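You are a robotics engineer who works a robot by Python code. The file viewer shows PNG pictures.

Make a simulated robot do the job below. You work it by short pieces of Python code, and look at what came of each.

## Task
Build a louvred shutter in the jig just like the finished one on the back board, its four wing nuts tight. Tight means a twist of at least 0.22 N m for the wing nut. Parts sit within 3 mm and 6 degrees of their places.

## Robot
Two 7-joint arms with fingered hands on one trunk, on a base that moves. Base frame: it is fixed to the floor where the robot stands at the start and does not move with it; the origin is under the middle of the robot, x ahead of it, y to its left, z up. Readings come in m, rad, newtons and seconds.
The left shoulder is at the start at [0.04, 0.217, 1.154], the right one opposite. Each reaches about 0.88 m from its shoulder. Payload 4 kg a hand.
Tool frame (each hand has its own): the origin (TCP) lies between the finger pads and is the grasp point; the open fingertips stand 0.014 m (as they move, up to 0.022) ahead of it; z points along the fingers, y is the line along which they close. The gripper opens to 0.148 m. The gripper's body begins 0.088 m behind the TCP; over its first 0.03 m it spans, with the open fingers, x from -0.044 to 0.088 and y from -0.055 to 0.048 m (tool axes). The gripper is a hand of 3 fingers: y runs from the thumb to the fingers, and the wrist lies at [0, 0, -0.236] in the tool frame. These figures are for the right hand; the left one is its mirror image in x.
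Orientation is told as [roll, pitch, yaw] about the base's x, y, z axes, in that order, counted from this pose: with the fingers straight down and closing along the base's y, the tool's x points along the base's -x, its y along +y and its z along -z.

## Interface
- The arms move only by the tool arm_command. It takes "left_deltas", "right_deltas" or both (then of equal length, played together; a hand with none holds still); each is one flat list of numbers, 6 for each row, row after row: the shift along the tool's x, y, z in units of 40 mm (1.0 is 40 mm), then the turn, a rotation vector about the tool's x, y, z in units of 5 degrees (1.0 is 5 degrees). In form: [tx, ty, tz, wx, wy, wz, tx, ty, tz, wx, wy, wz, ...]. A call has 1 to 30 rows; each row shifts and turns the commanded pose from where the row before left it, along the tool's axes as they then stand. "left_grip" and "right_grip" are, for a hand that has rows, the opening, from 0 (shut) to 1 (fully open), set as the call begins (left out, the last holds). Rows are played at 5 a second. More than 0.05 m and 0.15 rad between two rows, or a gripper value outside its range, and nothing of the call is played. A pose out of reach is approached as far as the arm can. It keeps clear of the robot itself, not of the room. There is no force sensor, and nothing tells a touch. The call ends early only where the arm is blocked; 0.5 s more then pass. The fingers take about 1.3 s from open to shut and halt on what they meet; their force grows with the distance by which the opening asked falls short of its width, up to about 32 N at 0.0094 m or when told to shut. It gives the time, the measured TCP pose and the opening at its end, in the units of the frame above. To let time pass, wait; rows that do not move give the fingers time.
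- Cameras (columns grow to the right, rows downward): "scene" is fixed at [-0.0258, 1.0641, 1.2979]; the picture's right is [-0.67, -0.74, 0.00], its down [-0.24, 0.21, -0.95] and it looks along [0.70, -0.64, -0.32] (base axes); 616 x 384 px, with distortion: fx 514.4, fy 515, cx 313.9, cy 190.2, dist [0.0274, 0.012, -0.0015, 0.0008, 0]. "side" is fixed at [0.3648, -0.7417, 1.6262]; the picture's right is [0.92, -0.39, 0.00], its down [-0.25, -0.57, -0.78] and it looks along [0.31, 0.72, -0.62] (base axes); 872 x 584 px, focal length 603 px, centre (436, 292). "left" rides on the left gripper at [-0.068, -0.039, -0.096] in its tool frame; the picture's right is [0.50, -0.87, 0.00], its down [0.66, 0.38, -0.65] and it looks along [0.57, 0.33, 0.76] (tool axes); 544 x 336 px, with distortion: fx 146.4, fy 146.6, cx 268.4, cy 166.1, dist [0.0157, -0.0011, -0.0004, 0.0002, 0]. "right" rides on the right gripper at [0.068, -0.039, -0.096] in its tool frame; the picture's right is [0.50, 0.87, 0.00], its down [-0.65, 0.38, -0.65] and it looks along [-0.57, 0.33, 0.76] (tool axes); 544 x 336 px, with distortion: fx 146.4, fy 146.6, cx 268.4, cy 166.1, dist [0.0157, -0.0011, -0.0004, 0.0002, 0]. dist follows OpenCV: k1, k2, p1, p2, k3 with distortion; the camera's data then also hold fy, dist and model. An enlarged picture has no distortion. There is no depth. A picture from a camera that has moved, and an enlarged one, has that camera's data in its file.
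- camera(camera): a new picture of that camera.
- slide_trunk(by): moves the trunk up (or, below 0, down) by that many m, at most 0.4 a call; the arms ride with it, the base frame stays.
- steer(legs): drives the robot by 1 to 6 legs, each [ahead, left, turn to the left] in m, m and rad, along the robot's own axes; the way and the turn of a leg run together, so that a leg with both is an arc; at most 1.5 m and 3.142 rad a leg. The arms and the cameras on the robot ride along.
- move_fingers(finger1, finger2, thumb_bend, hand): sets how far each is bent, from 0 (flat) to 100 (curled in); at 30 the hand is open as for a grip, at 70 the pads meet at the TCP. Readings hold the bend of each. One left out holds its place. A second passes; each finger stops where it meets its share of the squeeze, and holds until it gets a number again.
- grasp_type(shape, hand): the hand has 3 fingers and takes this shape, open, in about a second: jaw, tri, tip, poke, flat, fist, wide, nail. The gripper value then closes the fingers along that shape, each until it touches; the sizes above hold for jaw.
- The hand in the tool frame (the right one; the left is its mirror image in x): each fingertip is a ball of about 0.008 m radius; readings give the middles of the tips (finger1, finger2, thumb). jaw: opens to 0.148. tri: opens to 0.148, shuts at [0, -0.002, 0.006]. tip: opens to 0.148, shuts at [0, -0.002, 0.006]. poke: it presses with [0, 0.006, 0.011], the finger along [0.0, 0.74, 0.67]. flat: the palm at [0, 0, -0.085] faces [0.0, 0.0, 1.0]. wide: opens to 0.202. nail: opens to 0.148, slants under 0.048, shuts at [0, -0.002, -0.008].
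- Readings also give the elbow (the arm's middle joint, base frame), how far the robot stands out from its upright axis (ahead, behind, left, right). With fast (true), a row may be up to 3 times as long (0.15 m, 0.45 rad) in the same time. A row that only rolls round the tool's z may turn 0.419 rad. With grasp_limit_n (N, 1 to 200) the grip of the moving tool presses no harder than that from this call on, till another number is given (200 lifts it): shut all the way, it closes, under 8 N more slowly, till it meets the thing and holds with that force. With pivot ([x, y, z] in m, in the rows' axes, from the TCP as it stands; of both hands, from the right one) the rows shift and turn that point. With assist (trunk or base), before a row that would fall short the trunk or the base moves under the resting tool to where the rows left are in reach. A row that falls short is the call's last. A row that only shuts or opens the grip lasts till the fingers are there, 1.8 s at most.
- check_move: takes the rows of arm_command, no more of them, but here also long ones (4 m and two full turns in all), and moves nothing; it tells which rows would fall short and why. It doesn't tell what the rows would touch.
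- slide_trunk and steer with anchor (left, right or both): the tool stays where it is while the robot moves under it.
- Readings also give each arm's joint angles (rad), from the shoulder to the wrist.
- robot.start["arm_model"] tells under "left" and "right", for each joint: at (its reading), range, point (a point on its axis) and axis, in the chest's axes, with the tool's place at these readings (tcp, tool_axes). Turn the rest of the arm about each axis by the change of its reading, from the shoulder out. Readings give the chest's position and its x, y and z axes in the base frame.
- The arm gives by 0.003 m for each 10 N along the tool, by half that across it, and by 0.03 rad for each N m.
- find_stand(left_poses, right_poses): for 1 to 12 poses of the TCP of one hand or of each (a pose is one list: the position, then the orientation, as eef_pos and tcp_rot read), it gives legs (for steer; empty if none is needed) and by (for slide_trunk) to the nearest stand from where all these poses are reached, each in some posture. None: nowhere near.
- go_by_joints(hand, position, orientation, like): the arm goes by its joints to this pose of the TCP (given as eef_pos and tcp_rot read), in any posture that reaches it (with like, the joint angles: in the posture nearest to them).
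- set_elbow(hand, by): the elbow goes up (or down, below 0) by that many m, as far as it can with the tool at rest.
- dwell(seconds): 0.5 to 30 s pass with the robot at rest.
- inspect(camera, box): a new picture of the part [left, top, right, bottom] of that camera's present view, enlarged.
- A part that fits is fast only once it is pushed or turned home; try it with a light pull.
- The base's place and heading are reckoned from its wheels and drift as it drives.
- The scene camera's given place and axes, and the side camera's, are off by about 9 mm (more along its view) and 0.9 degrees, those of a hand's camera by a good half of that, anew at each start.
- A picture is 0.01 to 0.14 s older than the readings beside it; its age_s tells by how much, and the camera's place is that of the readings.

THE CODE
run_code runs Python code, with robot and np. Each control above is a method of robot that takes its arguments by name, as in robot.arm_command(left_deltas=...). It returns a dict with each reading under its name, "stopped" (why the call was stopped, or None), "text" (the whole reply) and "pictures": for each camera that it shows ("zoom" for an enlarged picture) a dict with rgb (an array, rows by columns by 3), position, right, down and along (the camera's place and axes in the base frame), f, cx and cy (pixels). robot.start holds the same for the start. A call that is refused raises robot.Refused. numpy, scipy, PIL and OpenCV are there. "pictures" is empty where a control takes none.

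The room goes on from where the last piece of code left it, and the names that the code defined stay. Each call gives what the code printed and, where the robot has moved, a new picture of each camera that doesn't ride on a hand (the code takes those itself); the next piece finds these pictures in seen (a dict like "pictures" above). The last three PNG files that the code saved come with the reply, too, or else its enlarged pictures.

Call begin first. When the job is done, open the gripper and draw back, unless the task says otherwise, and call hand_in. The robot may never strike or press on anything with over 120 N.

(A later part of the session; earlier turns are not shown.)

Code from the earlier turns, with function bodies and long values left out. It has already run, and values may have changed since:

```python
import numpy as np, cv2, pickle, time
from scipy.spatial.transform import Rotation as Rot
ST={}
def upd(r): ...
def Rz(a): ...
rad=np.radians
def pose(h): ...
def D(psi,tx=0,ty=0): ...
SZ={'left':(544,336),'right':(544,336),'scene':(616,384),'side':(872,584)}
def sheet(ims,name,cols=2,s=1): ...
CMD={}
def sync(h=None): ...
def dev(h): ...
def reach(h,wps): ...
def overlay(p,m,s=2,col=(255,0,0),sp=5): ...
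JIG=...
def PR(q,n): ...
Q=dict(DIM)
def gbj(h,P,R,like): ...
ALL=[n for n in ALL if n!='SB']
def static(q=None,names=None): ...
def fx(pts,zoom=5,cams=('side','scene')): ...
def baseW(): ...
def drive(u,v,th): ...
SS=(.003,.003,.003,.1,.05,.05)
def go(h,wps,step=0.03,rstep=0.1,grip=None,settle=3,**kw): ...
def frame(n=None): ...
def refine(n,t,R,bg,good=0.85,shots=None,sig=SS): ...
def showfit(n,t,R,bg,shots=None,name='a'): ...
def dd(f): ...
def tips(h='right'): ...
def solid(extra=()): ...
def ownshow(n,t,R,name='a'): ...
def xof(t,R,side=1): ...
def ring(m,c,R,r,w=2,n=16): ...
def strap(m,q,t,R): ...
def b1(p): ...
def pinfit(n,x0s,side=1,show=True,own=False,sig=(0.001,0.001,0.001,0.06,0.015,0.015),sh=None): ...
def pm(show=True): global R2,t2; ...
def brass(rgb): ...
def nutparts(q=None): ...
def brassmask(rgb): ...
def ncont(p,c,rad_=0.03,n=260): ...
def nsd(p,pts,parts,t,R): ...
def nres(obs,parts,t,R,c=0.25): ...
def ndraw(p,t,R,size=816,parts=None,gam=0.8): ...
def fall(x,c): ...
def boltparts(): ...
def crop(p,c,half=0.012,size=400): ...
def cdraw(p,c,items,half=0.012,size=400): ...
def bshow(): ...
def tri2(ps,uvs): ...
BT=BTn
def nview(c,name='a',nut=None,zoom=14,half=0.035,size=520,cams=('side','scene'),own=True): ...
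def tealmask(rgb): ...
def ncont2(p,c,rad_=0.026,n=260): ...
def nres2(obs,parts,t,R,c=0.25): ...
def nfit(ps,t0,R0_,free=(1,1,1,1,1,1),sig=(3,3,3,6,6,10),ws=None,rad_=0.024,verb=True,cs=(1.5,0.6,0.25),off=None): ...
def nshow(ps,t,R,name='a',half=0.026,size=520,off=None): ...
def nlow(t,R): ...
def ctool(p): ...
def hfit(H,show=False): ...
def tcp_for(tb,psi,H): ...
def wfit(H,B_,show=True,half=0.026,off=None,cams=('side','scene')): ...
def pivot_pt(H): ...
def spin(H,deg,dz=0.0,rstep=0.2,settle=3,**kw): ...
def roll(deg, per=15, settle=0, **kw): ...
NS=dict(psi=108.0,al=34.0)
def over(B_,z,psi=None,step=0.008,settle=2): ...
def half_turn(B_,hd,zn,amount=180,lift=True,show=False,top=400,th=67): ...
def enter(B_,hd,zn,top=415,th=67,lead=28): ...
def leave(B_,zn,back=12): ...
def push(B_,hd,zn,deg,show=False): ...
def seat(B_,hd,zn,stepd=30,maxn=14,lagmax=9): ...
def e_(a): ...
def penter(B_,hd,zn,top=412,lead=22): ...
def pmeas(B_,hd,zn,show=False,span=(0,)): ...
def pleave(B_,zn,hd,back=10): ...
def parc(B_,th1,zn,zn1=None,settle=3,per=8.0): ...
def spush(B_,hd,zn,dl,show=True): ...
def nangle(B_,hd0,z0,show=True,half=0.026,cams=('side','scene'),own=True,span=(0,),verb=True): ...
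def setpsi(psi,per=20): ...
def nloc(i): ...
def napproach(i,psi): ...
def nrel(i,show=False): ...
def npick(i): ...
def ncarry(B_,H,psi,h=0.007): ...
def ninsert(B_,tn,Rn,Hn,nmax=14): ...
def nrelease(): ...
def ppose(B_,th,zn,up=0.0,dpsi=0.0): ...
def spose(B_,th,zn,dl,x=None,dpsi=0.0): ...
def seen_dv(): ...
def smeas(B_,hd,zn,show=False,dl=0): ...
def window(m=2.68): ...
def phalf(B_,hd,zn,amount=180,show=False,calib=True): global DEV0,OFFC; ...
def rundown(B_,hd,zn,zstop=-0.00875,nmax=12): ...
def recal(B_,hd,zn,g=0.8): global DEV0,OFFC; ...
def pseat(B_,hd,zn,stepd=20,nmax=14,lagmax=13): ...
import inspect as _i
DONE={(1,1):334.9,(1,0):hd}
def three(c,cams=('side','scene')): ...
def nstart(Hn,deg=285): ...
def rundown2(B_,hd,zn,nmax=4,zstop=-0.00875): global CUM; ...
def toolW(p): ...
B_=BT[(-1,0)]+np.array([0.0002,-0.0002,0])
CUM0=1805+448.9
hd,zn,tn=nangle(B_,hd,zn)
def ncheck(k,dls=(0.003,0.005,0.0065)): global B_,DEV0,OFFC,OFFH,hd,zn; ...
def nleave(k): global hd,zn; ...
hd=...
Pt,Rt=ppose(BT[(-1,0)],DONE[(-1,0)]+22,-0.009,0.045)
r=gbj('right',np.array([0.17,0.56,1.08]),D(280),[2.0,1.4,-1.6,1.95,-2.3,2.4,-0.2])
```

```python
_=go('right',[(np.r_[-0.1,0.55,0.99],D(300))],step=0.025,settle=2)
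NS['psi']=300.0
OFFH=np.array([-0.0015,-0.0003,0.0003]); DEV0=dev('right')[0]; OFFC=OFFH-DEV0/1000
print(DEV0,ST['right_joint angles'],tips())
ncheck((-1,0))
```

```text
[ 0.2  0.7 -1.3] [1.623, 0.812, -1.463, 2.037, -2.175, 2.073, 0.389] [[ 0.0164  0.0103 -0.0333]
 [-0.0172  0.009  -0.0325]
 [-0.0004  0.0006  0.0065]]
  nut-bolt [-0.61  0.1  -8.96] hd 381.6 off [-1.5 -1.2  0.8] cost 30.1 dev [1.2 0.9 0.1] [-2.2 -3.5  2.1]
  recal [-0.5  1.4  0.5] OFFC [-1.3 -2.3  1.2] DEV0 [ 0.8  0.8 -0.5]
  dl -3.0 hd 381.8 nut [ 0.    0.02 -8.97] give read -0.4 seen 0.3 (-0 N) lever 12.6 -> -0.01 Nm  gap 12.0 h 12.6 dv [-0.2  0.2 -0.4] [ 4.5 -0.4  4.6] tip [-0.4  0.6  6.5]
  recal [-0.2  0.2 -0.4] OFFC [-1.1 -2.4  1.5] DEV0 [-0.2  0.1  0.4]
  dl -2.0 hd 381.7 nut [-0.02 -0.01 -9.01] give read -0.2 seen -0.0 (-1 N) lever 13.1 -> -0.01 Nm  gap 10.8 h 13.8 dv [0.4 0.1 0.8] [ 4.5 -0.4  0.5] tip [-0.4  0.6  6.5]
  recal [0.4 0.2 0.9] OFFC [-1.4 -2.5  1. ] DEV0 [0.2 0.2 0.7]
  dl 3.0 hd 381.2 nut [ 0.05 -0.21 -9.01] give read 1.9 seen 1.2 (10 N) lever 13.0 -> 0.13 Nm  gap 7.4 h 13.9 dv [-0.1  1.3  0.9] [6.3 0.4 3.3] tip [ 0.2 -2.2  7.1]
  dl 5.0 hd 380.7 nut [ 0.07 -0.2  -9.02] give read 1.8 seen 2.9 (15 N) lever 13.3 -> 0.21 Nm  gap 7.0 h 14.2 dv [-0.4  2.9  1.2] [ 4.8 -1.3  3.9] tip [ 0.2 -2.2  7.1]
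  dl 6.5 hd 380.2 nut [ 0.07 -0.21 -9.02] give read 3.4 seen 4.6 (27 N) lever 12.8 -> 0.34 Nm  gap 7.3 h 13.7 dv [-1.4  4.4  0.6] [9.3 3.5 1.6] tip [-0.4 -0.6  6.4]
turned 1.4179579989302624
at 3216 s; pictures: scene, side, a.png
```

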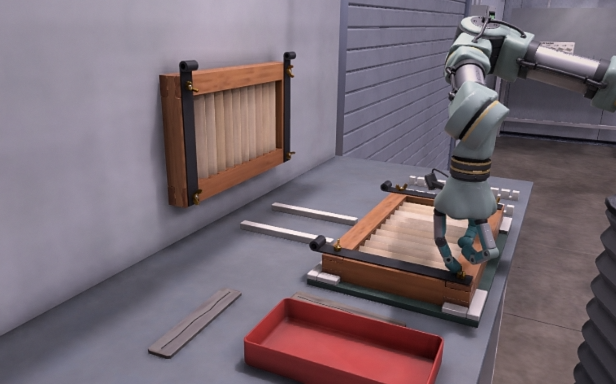

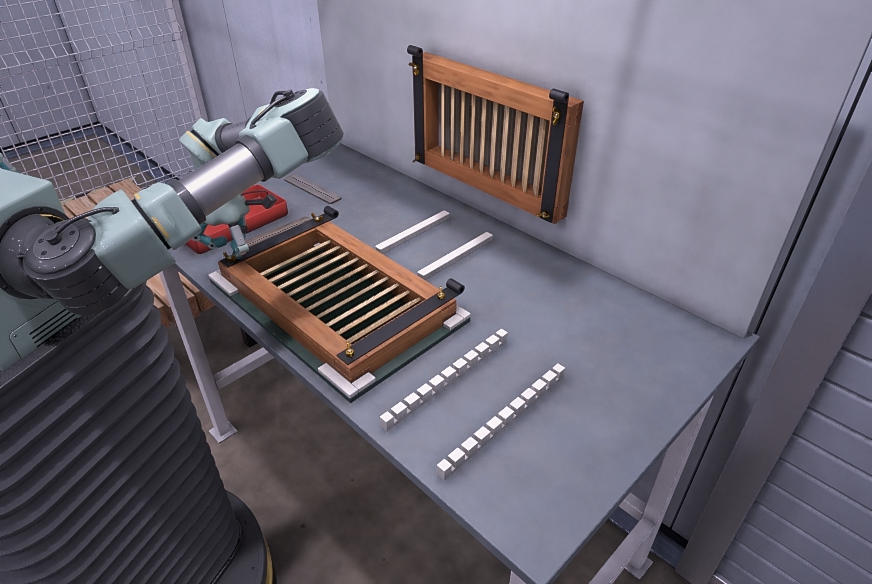

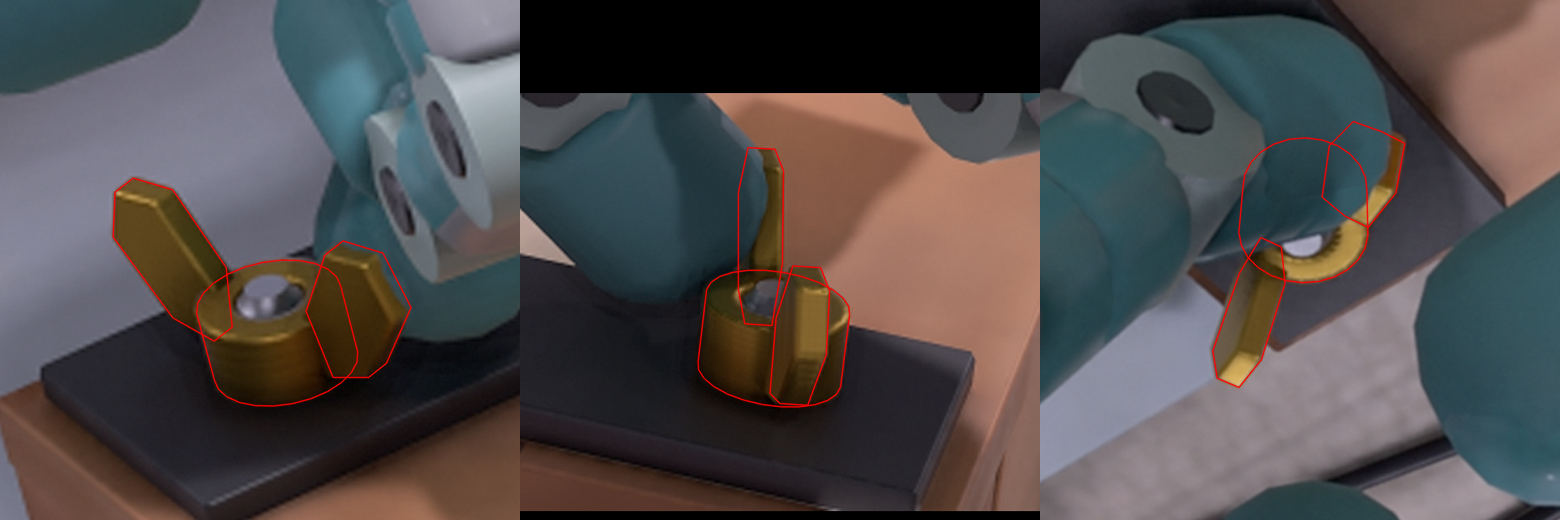

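```python
h0=hd
for dl in (0.008,0.009):
    hd,z2,gv,lev,t=spush(B_,hd,zn,dl)
    if gv>5.8: break
print(h0-hd,CUM0-hd)
nleave((-1,0))
print(DONE)
```

```text
dl 8.0 hd 374.7 nut [ 0.09 -0.23 -9.04] give read 6.7 seen 5.6 (41 N) lever 12.5 -> 0.51 Nm  gap 7.9 h 13.5 dv [-1.4  5.4  0.5] [9.6 5.7 1.3] tip [-0.3  0.1  5.5]
5.466622690943154 1879.1770464606234
  dl 2.0 hd 374.4 nut [ 0.07 -0.22 -9.05] give read 2.8 seen 3.2 (20 N) lever 13.0 -> 0.26 Nm  gap 10.3 h 12.9 dv [-0.4  3.2 -0.1] [ 2.4 -1.4 -0.3] tip [0.1 2.3 4.9]
  dl -2.0 hd 374.6 nut [ 0.07 -0.2  -9.03] give read 0.6 seen 0.1 (2 N) lever 12.7 -> 0.03 Nm  gap 11.1 h 12.6 dv [ 0.1  0.1 -0.4] [ 1.3 -4.8  0.7] tip [0.1 2.3 4.9]
  dl -4.0 hd 375.1 nut [ 0.09 -0.15 -9.01] give read -0.2 seen -0.9 (-4 N) lever 12.6 -> -0.05 Nm  gap 12.0 h 12.9 dv [ 0.2 -0.9 -0.1] [ 1.3 -4.8  0.7] tip [0.6 0.9 5.7]
  nut-bolt [ 0.12 -0.13 -8.94] hd 374.9 off [-0.7 -0.1  0.8] cost 77.9 dev [-0.2  1.1  0.6] [ 1.3 -4.8  0.7]
{(1, 1): np.float64(319.1979099518771), (1, 0): np.float64(332.2051185923266), (-1, 1): np.float64(375.77075665350384), (-1, 0): np.float64(374.9413098754068)}
at 3225 s; pictures: scene, side, a.png
```

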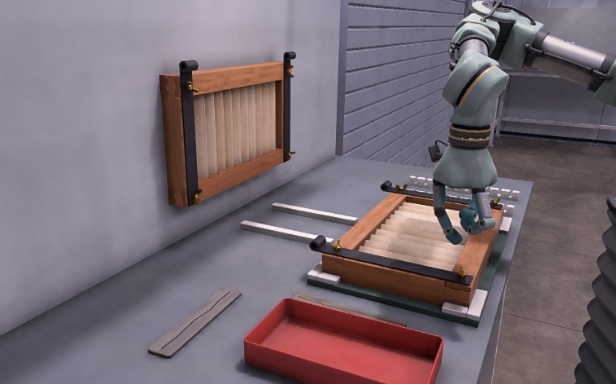

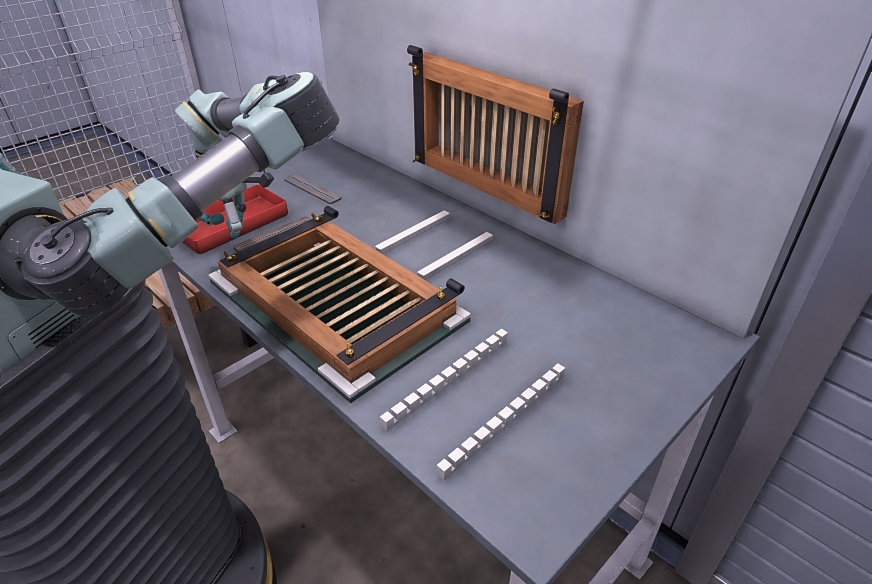

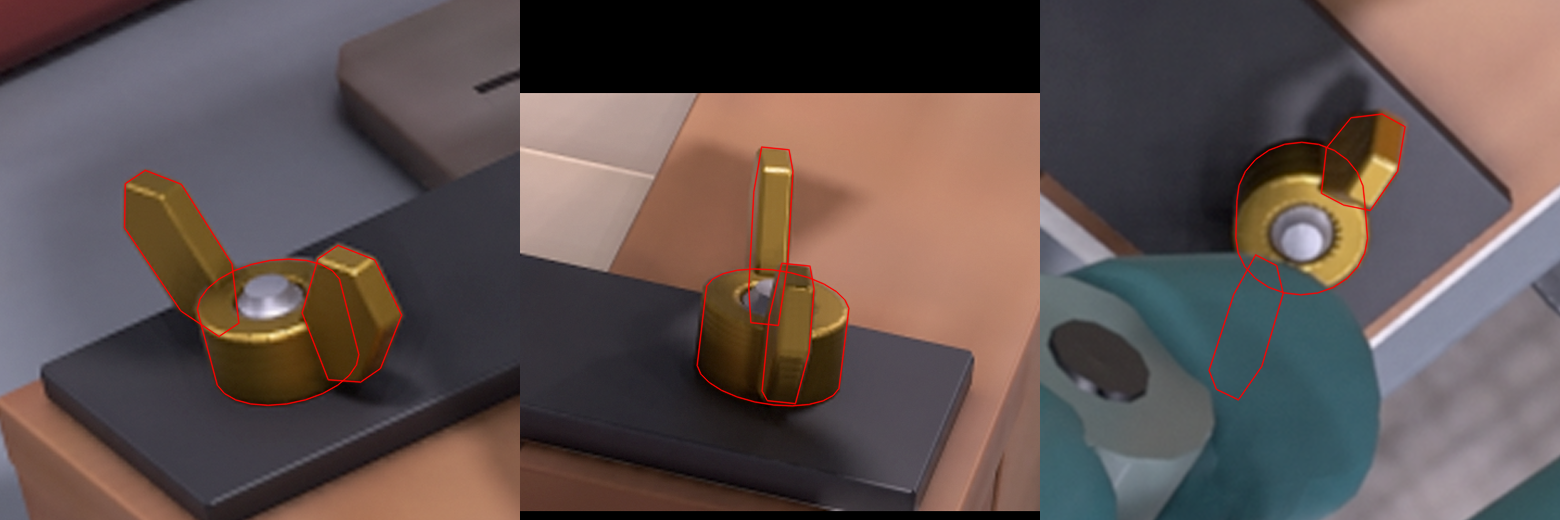

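```python
P,R=CMD['right']
_=go('right',[(np.r_[P[:2],1.03],R)],step=0.02,settle=0)
upd(robot.grasp_type(shape='jaw',hand='right'))
_=go('right',[(np.r_[-0.02,0.58,1.08],D(270))],step=0.025,settle=3)
NS['psi']=270.0
r=robot.inspect(camera='right',box=[100,0,444,212]); 
from PIL import Image
Image.fromarray(robot.camera(camera='right')['pictures']['right']['rgb']).resize((1360,840),Image.LANCZOS).save('a.png')
print(ST['right_joint angles'])
```

```text
[2.293, 0.927, -2.089, 1.925, -1.728, 1.827, 0.686]
at 3230 s; pictures: scene, side, a.png
```

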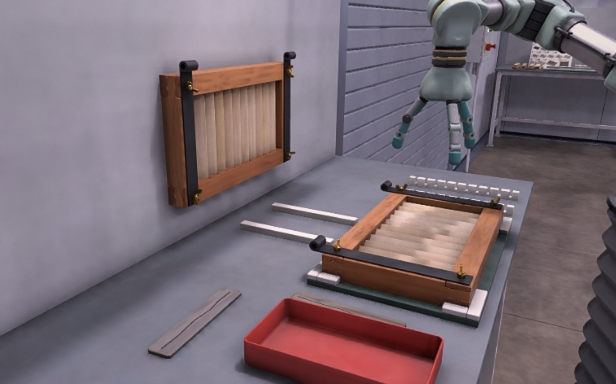

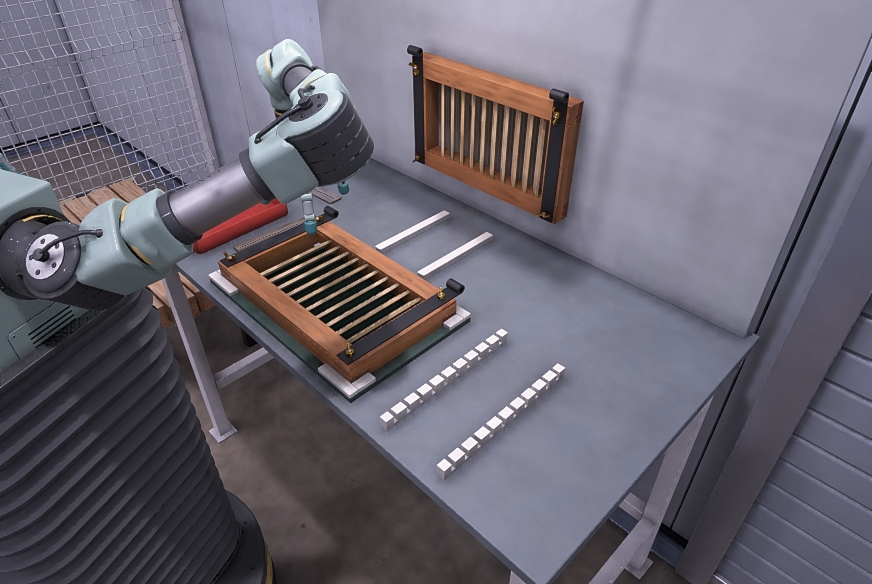

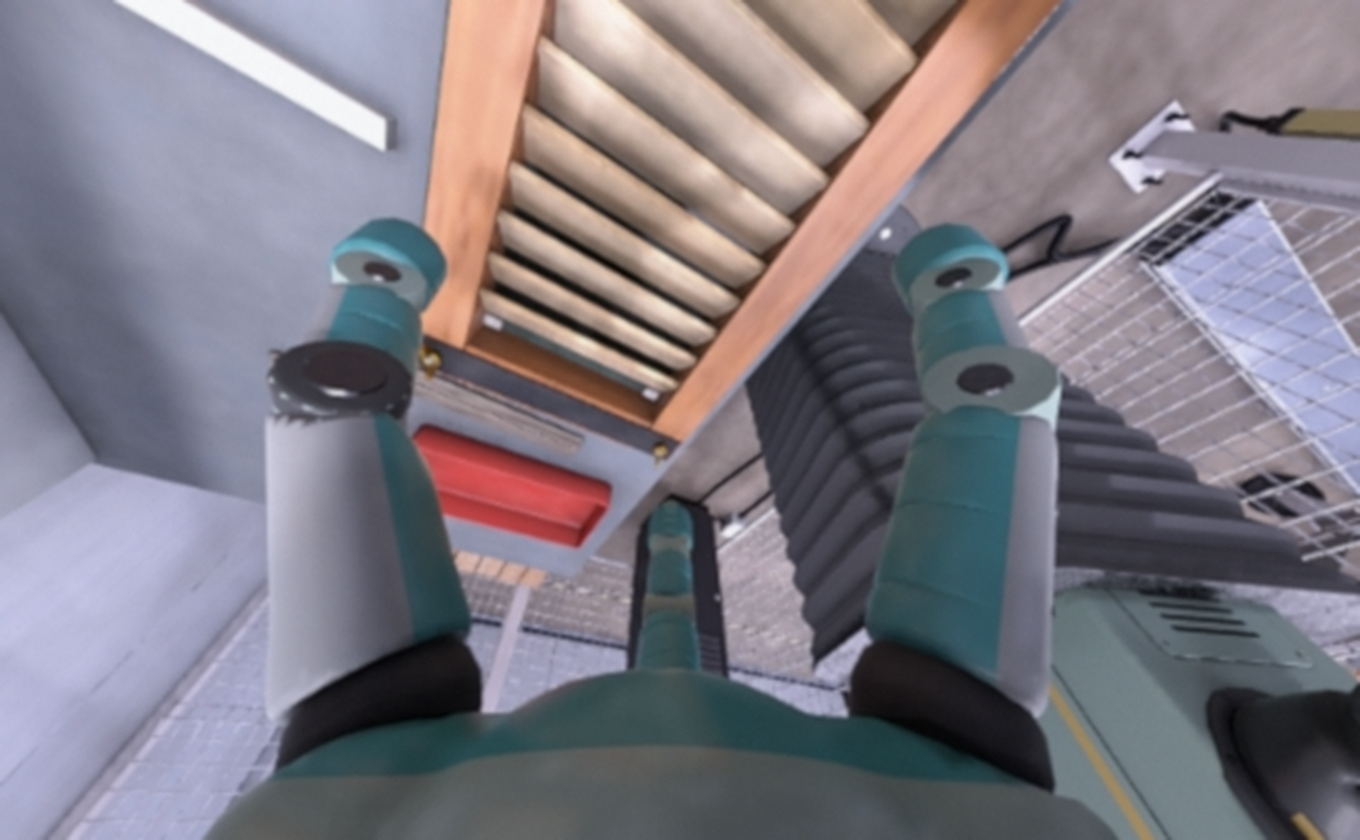

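```python
u0,v0,t0=baseW()
r=drive(u0,v0-0.25,t0)
print(CMD['right'][0],CMD['left'][0])
def z(cam_,box,w=780):
    im=Image.fromarray(robot.inspect(camera=cam_,box=box)['pictures']['zoom']['rgb'])
    return im
a=z('side',[200,190,500,400]); b=z('side',[350,35,650,245])
o=Image.new('RGB',(a.width+b.width,max(a.height,b.height))); o.paste(a,(0,0)); o.paste(b,(a.width,0)); o.save('a.png')
a=z('scene',[290,170,540,330]); b=z('scene',[100,45,370,215])
o=Image.new('RGB',(a.width+b.width,max(a.height,b.height))); o.paste(a,(0,0)); o.paste(b,(a.width,0)); o=o.resize((int(o.width*1.35),int(o.height*1.35)),Image.LANCZOS); o.save('b.png')
```

```text
base [-0.135 -0.141 21.801] stopped in leg 1: the robot was blocked (the scanner: something stands in the base's way); the commanded pose is now the measured one []
[-0.0204  0.3672  1.0797] [-0.6063 -0.0418  1.0525]
at 3236 s; pictures: scene, side, a.png, b.png
```

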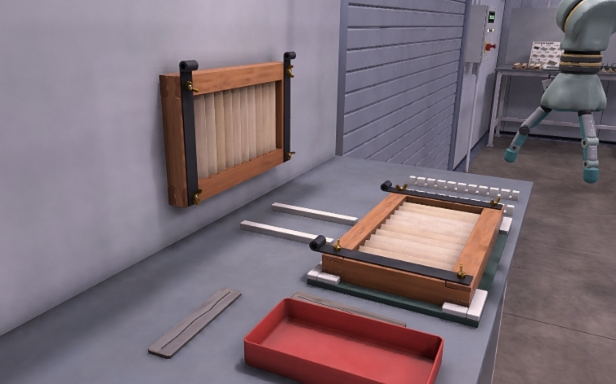

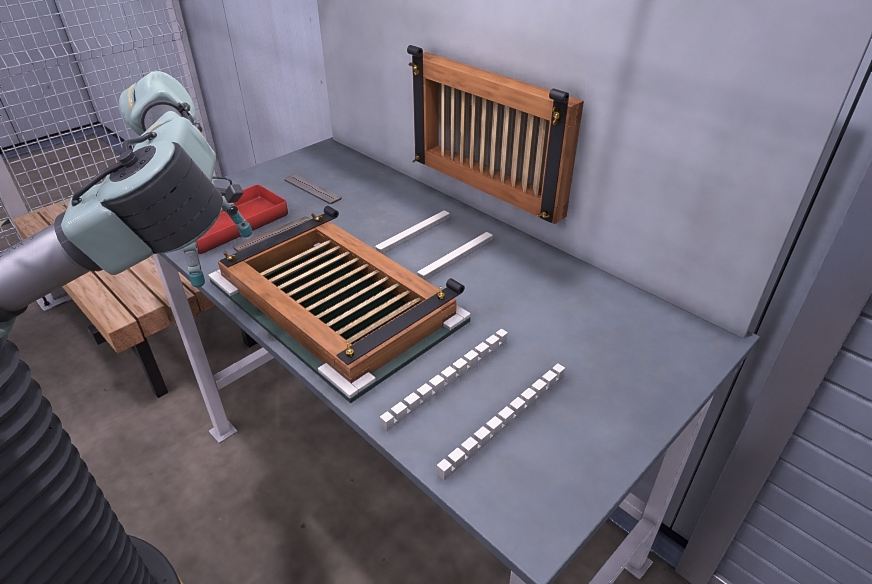

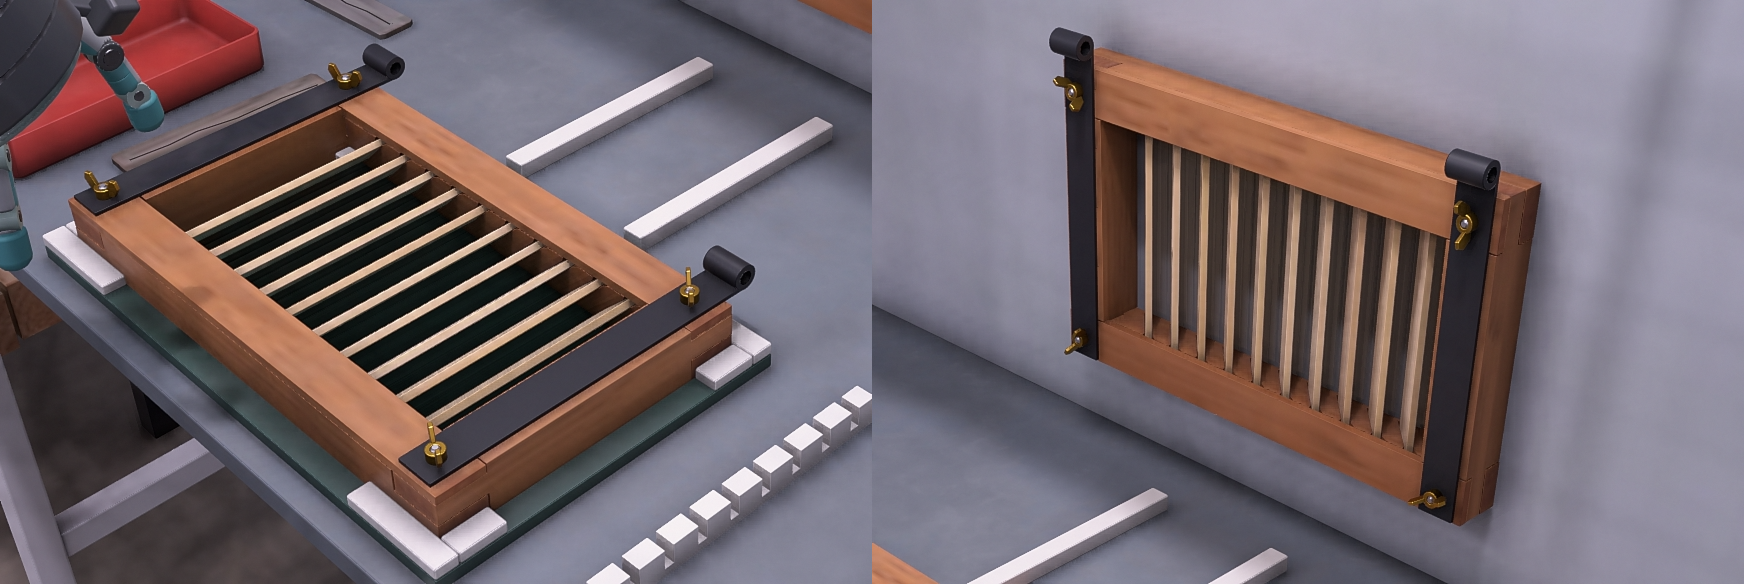

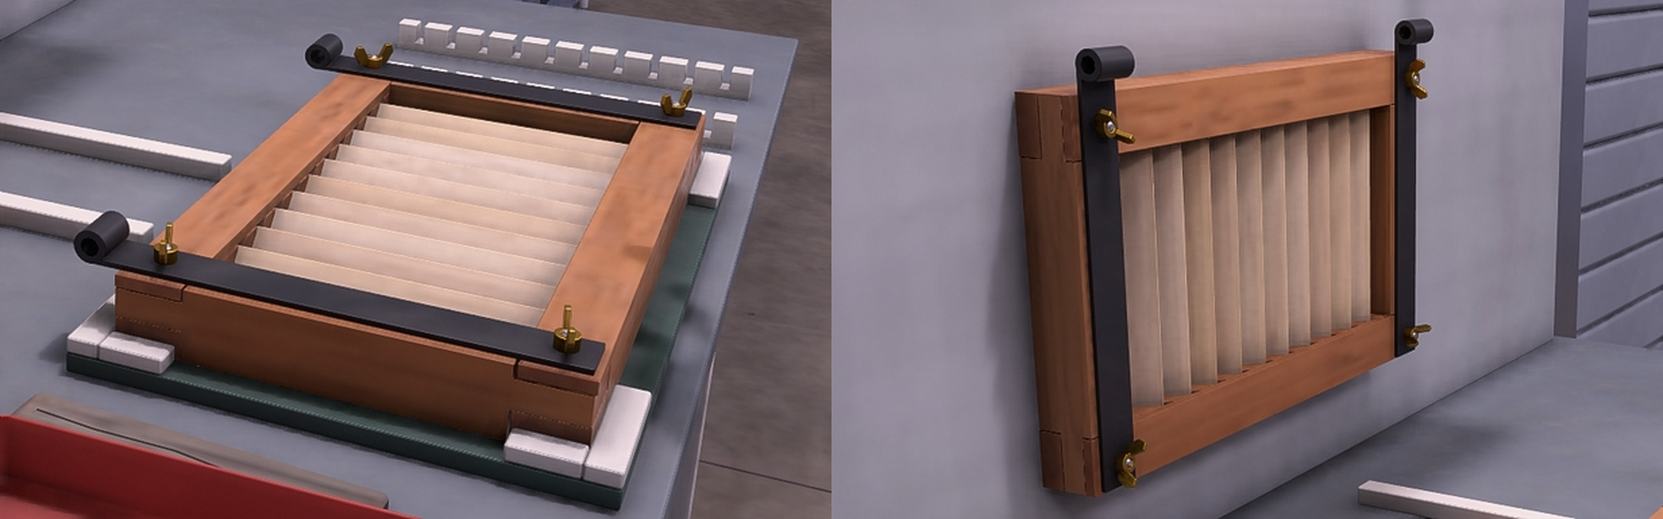

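```python
print(r['text'][:1500])
a=Image.fromarray(robot.camera(camera='left')['pictures']['left']['rgb']).resize((1088,672),Image.LANCZOS)
a.save('a.png')
b=Image.fromarray(robot.camera(camera='right')['pictures']['right']['rgb']).resize((1088,672),Image.LANCZOS)
b.save('b.png')
Image.fromarray(robot.start['pictures']['side']['rgb']).save('c.png')
```

```text
clock: 3235.5
left_eef_pos: [-0.2737, 0.5565, 1.0509]
left_tcp_rot: [0.003, 0.001, -2.631]
left_opening: 0.1468
left_shape: jaw
left_bend: [30.0, 30.0, 31.0]
left_fingertips: [[-0.071, 0.0409, 0.006], [0.0707, 0.0409, 0.0055], [0.0003, -0.0829, 0.0051]]
left_joint angles: [1.62, 1.545, -1.148, 2.346, -2.166, 2.435, 1.253]
left_elbow: [-0.5377, 0.5569, 1.1893]
right_eef_pos: [0.3215, 0.1585, 1.0804]
right_tcp_rot: [0.001, -0.001, 1.94]
right_opening: 0.1477
right_shape: jaw
right_bend: [30.0, 30.0, 30.0]
right_fingertips: [[0.0698, 0.0405, 0.0062], [-0.0712, 0.0414, 0.0059], [0.0004, -0.0819, 0.0057]]
right_joint angles: [2.293, 0.923, -2.091, 1.927, -1.73, 1.827, 0.688]
right_elbow: [0.3104, -0.1222, 1.3185]
trunk travel left (down, up): [-0.344, 0.161]
robot x, y, heading: [-0.1943, 0.0808, 0.751]
stands out: [0.52, 0.276, 0.65, 0.569]
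chest position: [-0.1927, 0.0796, 1.1724]
chest axes: [[0.7293, 0.6842, -0.0031], [-0.6842, 0.7293, -0.0005], [0.0019, 0.0025, 1.0]]
stopped in leg 1: the robot was blocked (the scanner: something stands in the base's way); the commanded pose is now the measured one
at 3236 s; pictures: a.png, b.png, c.png
```

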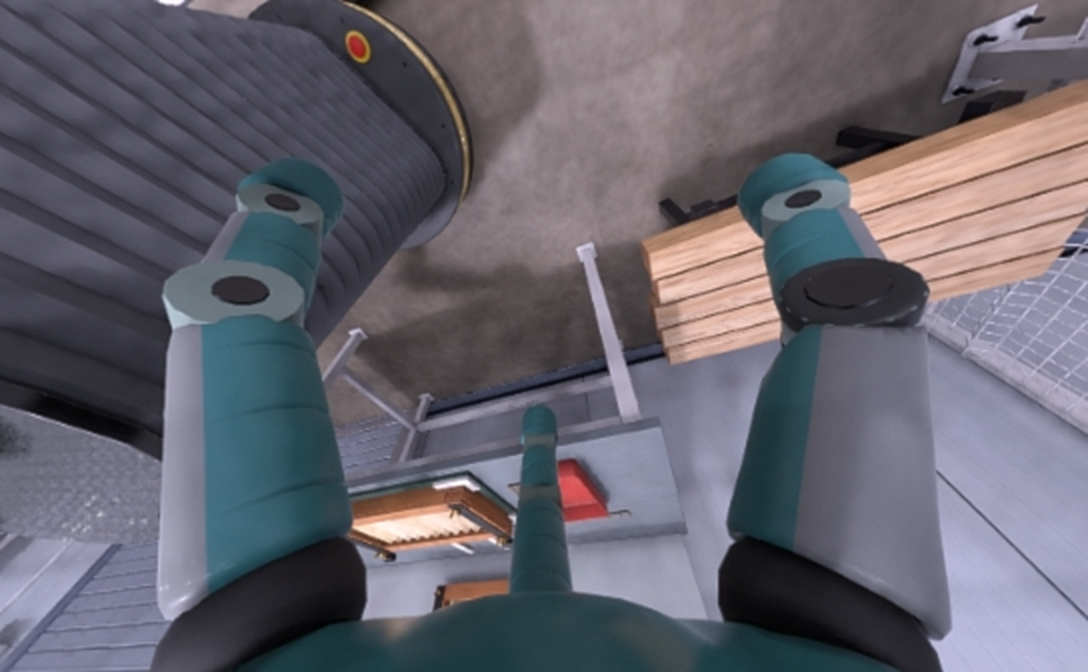

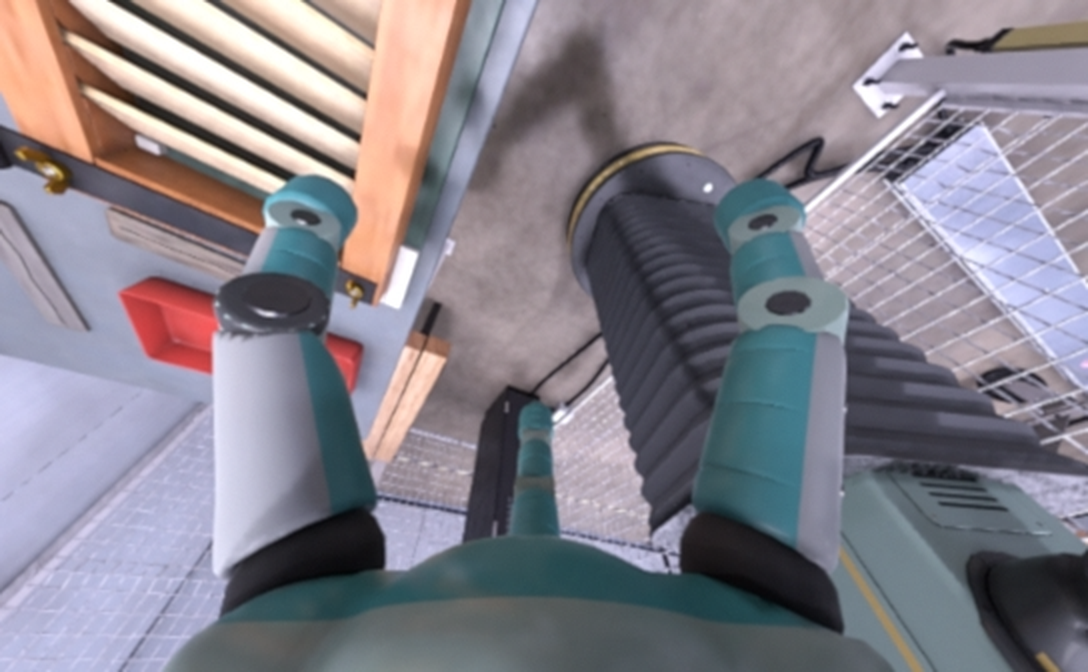

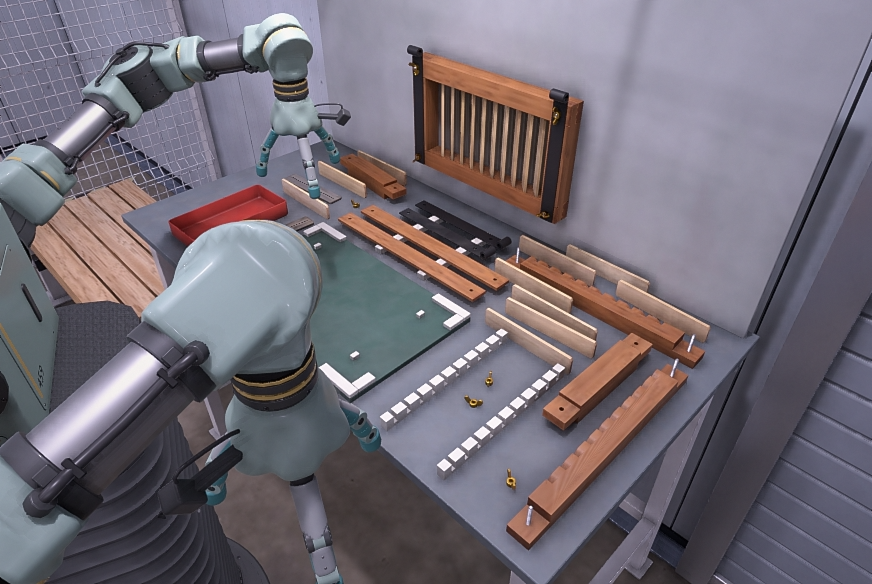

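```python
sync()
u0,v0,t0=baseW()
r=drive(u0,v0+0.06,t0)
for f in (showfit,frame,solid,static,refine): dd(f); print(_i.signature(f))
print(type(ALL), type(SS), type(JIG), type(SZ))
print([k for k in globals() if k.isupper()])
```

```text
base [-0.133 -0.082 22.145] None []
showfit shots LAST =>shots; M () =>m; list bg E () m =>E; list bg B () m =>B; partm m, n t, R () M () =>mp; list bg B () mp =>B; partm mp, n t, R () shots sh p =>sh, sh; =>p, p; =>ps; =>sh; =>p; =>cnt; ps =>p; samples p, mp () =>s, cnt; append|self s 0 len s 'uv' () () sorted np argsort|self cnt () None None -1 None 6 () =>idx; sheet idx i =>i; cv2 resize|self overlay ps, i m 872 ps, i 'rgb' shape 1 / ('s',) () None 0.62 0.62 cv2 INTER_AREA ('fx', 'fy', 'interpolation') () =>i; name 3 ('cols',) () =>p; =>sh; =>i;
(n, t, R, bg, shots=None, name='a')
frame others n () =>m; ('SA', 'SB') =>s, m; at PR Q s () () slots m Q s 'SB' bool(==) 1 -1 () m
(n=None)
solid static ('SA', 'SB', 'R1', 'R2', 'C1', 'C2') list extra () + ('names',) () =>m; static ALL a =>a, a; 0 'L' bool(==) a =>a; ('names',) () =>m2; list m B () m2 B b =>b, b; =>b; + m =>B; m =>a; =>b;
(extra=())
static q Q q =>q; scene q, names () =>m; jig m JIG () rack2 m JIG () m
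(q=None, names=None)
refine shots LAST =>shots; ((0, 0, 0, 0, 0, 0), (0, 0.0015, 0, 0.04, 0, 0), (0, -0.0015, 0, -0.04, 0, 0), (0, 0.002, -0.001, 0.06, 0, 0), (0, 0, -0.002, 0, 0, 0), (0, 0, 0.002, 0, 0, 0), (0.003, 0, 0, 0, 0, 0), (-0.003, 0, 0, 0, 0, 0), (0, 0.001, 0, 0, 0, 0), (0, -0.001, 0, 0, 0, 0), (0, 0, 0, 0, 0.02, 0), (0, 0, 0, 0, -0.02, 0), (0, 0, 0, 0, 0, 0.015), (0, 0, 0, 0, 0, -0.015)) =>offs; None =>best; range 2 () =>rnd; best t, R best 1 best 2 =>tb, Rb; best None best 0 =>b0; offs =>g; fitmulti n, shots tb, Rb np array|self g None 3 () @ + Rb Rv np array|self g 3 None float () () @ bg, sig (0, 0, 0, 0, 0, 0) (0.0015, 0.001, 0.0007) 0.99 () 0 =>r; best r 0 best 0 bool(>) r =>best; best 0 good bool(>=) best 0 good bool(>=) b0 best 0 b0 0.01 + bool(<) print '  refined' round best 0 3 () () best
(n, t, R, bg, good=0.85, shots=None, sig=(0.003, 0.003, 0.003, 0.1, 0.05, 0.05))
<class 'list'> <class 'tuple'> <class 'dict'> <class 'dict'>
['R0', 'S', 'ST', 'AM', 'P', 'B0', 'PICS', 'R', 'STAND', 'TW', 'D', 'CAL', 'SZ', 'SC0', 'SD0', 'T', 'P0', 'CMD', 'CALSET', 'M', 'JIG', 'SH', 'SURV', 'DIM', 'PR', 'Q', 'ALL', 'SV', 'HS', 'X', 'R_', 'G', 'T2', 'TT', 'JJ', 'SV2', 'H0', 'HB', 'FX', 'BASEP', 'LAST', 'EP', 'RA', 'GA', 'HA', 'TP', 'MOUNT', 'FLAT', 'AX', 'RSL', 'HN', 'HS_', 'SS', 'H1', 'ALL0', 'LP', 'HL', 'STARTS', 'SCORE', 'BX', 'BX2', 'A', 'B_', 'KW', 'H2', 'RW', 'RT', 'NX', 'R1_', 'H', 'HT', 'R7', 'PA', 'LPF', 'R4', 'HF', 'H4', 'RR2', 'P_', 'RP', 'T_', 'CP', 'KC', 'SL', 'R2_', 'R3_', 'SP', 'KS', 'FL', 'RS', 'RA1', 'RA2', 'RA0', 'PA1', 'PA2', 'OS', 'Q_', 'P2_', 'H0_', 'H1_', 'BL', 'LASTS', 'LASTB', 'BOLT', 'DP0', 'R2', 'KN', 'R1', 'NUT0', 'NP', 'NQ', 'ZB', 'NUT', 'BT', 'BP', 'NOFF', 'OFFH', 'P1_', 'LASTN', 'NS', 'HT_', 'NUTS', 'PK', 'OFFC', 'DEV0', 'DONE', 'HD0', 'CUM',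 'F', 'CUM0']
at 3237 s; pictures: scene, side
```

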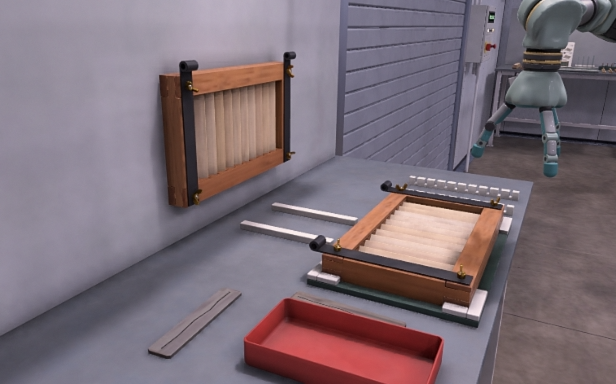

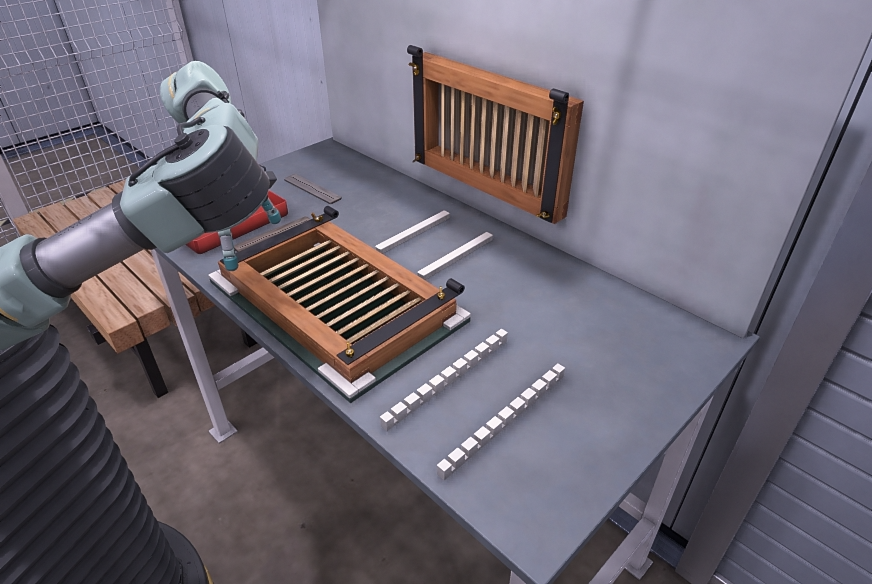

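```python
print(ALL)
for n in ALL:
    try:
        t_,R_=PR(Q,n)
        print(n,np.round(np.array(t_)*1000,1),np.round(Rot.from_matrix(R_).as_euler('xyz',degrees=True),1))
    except Exception as e: print(n,'?',e)
m=static()
ims=[]
for cam_ in ('side','scene'):
    for c in ([-0.11,0.6,0.89],[0.11,0.6,0.89]):
        p=fx([np.array(c)],4.5 if cam_=='side' else 3.5,(cam_,))[0][0]
        ims.append(cv2.resize(overlay(p,m,s=872/p['rgb'].shape[1]),(872,584)))
sheet(ims,'a',cols=2)
```

```text
['P2', 'SB', 'SA', 'L1', 'L3', 'L2', 'L6', 'L5', 'L7', 'L4', 'L8', 'L9', 'R2', 'L10', 'R1', 'C1', 'C2', 'P1']
P2 [197.  599.9 904.8] [-0.1  0.  89.9]
SB [ -0.2 489.7 861.7] [-0.2 -0.  -0. ]
SA [  0.  709.7 861.5] [-0. -0. -0.]
L1 [-126.3  599.7  866.5] [45.  0. 90.]
L3 [-94.3 599.7 866.5] [45.  0. 90.]
L2 [-62.3 599.7 866.5] [45.  0. 90.]
L6 [-30.3 599.7 866.5] [45.  0. 90.]
L5 [  1.7 599.7 866.5] [45.  0. 90.]
L7 [ 33.7 599.7 866.5] [45.  0. 90.]
L4 [-158.3  599.7  866.5] [45.  0. 90.]
L8 [ 65.7 599.7 866.5] [45.  0. 90.]
L9 [ 97.7 599.7 866.5] [45.  0. 90.]
R2 [-199.4  599.4  861.5] [ 0.  0. 90.]
L10 [129.7 599.7 866.5] [45.  0. 90.]
R1 [197.8 599.5 861.9] [-0.4  0.1 89.8]
C1 [ -0.2 710.7 897.4] [-0.2 -0.  -0.1]
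C2 [  0.6 488.6 897.4] [-0.2 -0.  -0. ]
P1 [-198.1  600.2  904.7] [ 0.   0.  89.9]
at 3237 s; pictures: a.png
```

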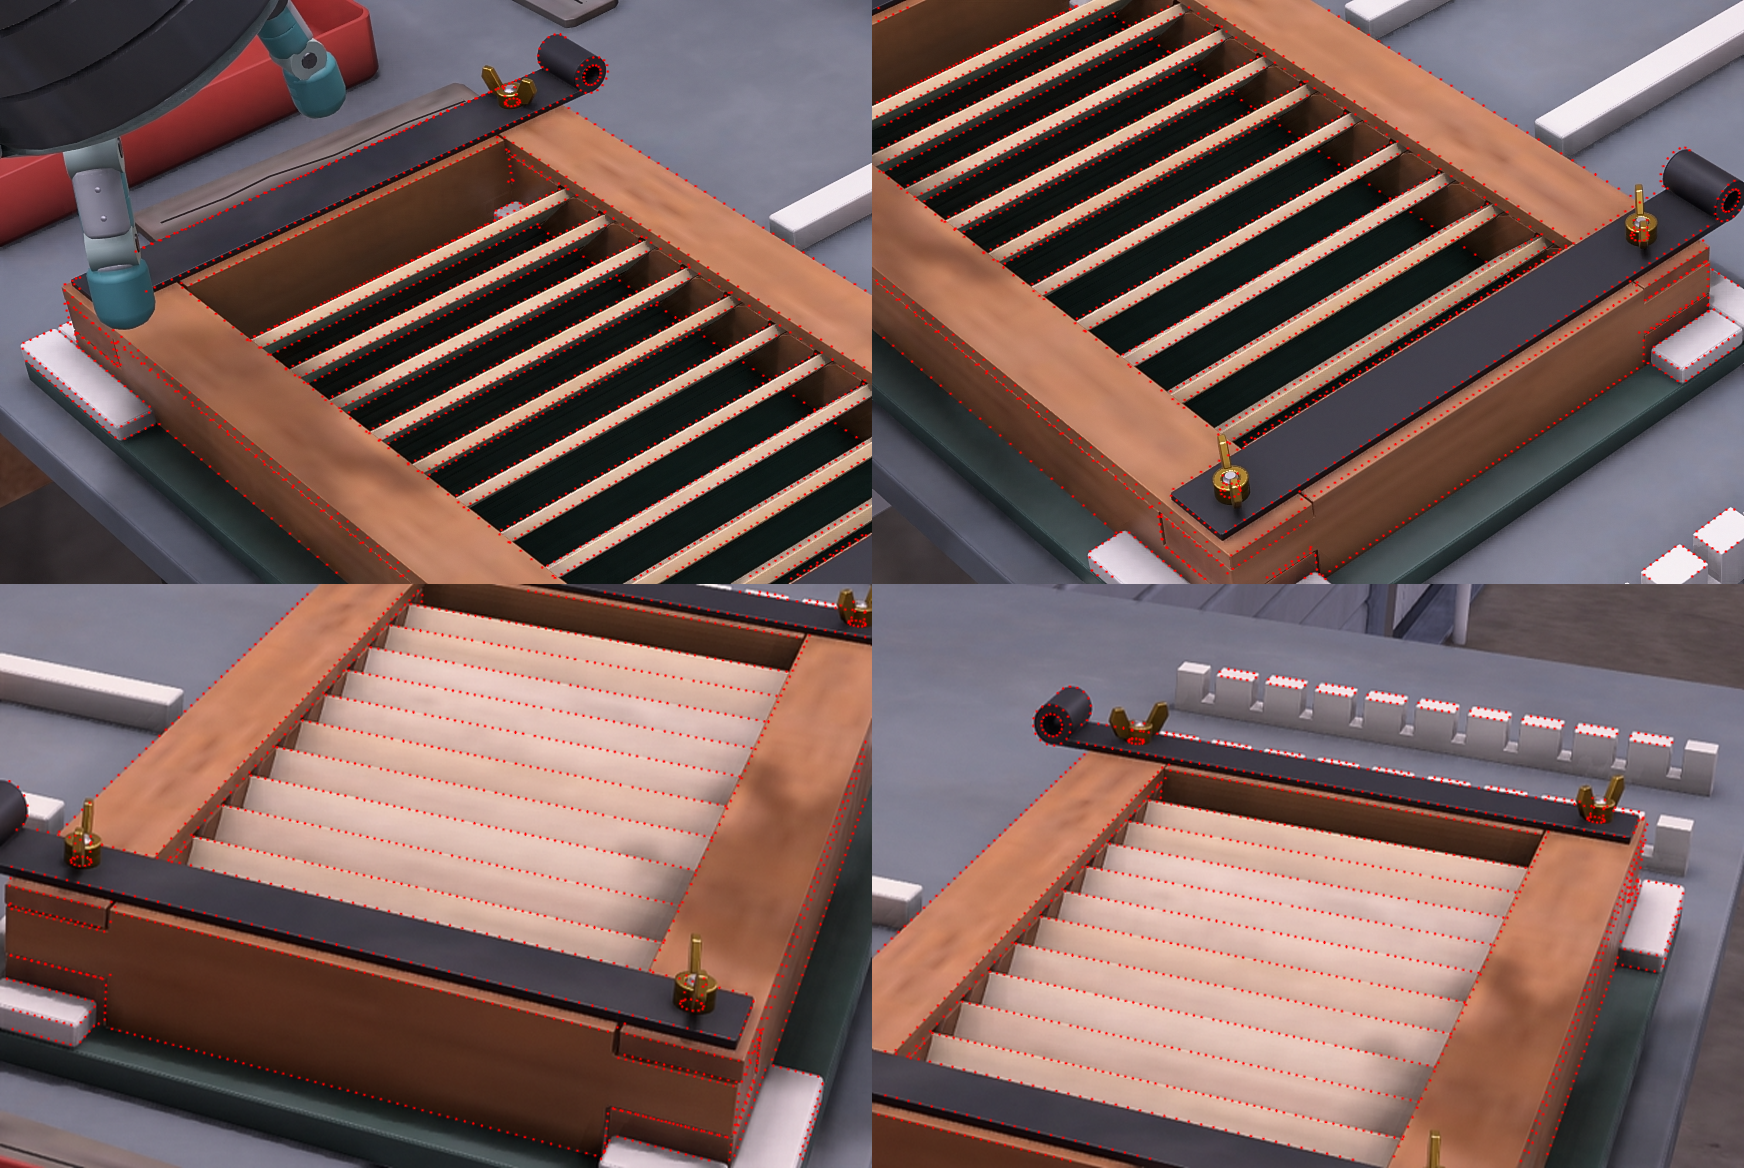

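```python
P,R=CMD['right']
_=go('right',[(P+np.array([0.05,-0.03,0.04]),R)],step=0.02,settle=3)
upd(robot.dwell(seconds=2))
for k in DONE:
    B_=BT[k]; ps=[s[0] for s in fx([B_+(0,0,-0.002)],16)]
    t_,R_,cs=nfit(ps,B_+(0,0,-0.009),Rz(rad(DONE[k])),(1,1,1,0,0,1),sig=(0.7,0.7,1.5,1,1,25),rad_=0.019,verb=False)
    print(k,np.round((t_-B_)*1000,2),round(np.degrees(np.arctan2(R_[1,0],R_[0,0]))%180,1),round(DONE[k]%180,1))
print(ST['left_opening'],ST['right_opening'],pose('right')[0],pose('left')[0])
Image.fromarray(robot.inspect(camera='side',box=[150,140,600,440])['pictures']['zoom']['rgb']).save('a.png')
```

```text
(1, 1) [-0.01  0.02 -8.97] 139.1 139.2
(1, 0) [ 0.03  0.03 -8.85] 152.2 152.2
(-1, 1) [-0.25  0.06 -9.1 ] 15.9 15.8
(-1, 0) [-0.08  0.04 -8.94] 14.7 14.9
0.1468 0.1477 [0.0298 0.3965 1.1223] [-0.607   0.0164  1.0511]
at 3241 s; pictures: scene, side, a.png
```

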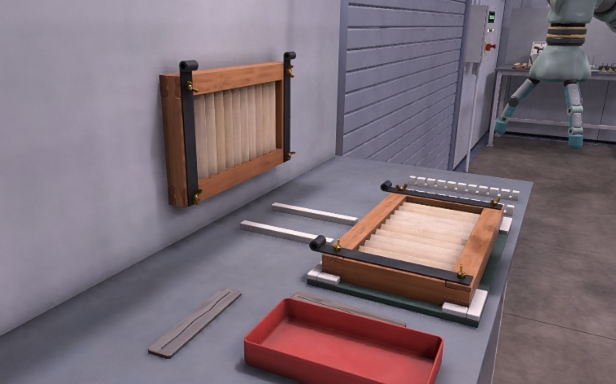

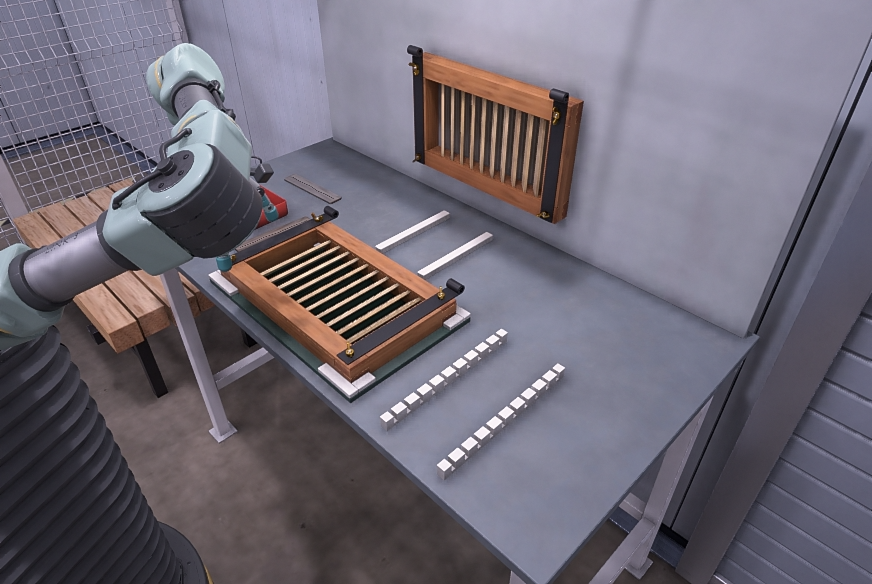

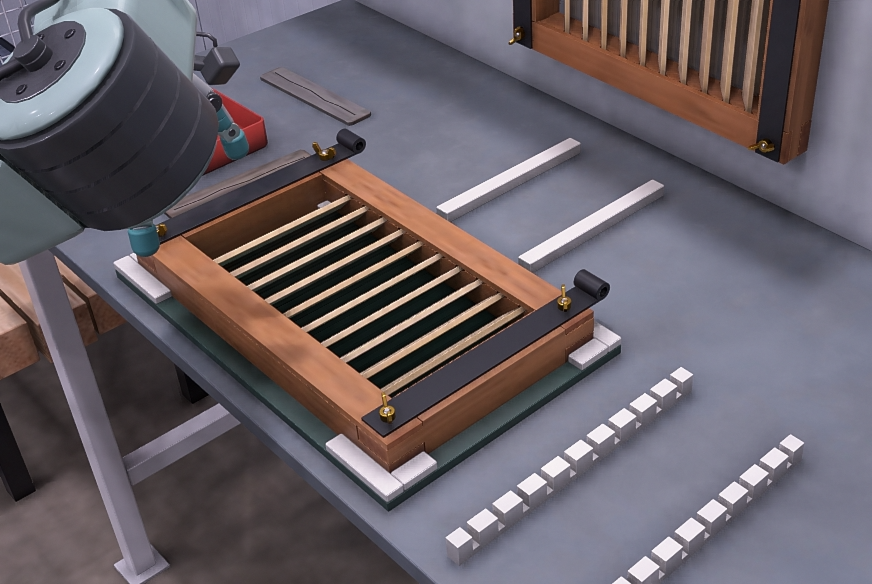

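Request:
hand_in()

```text
Handed in.
```

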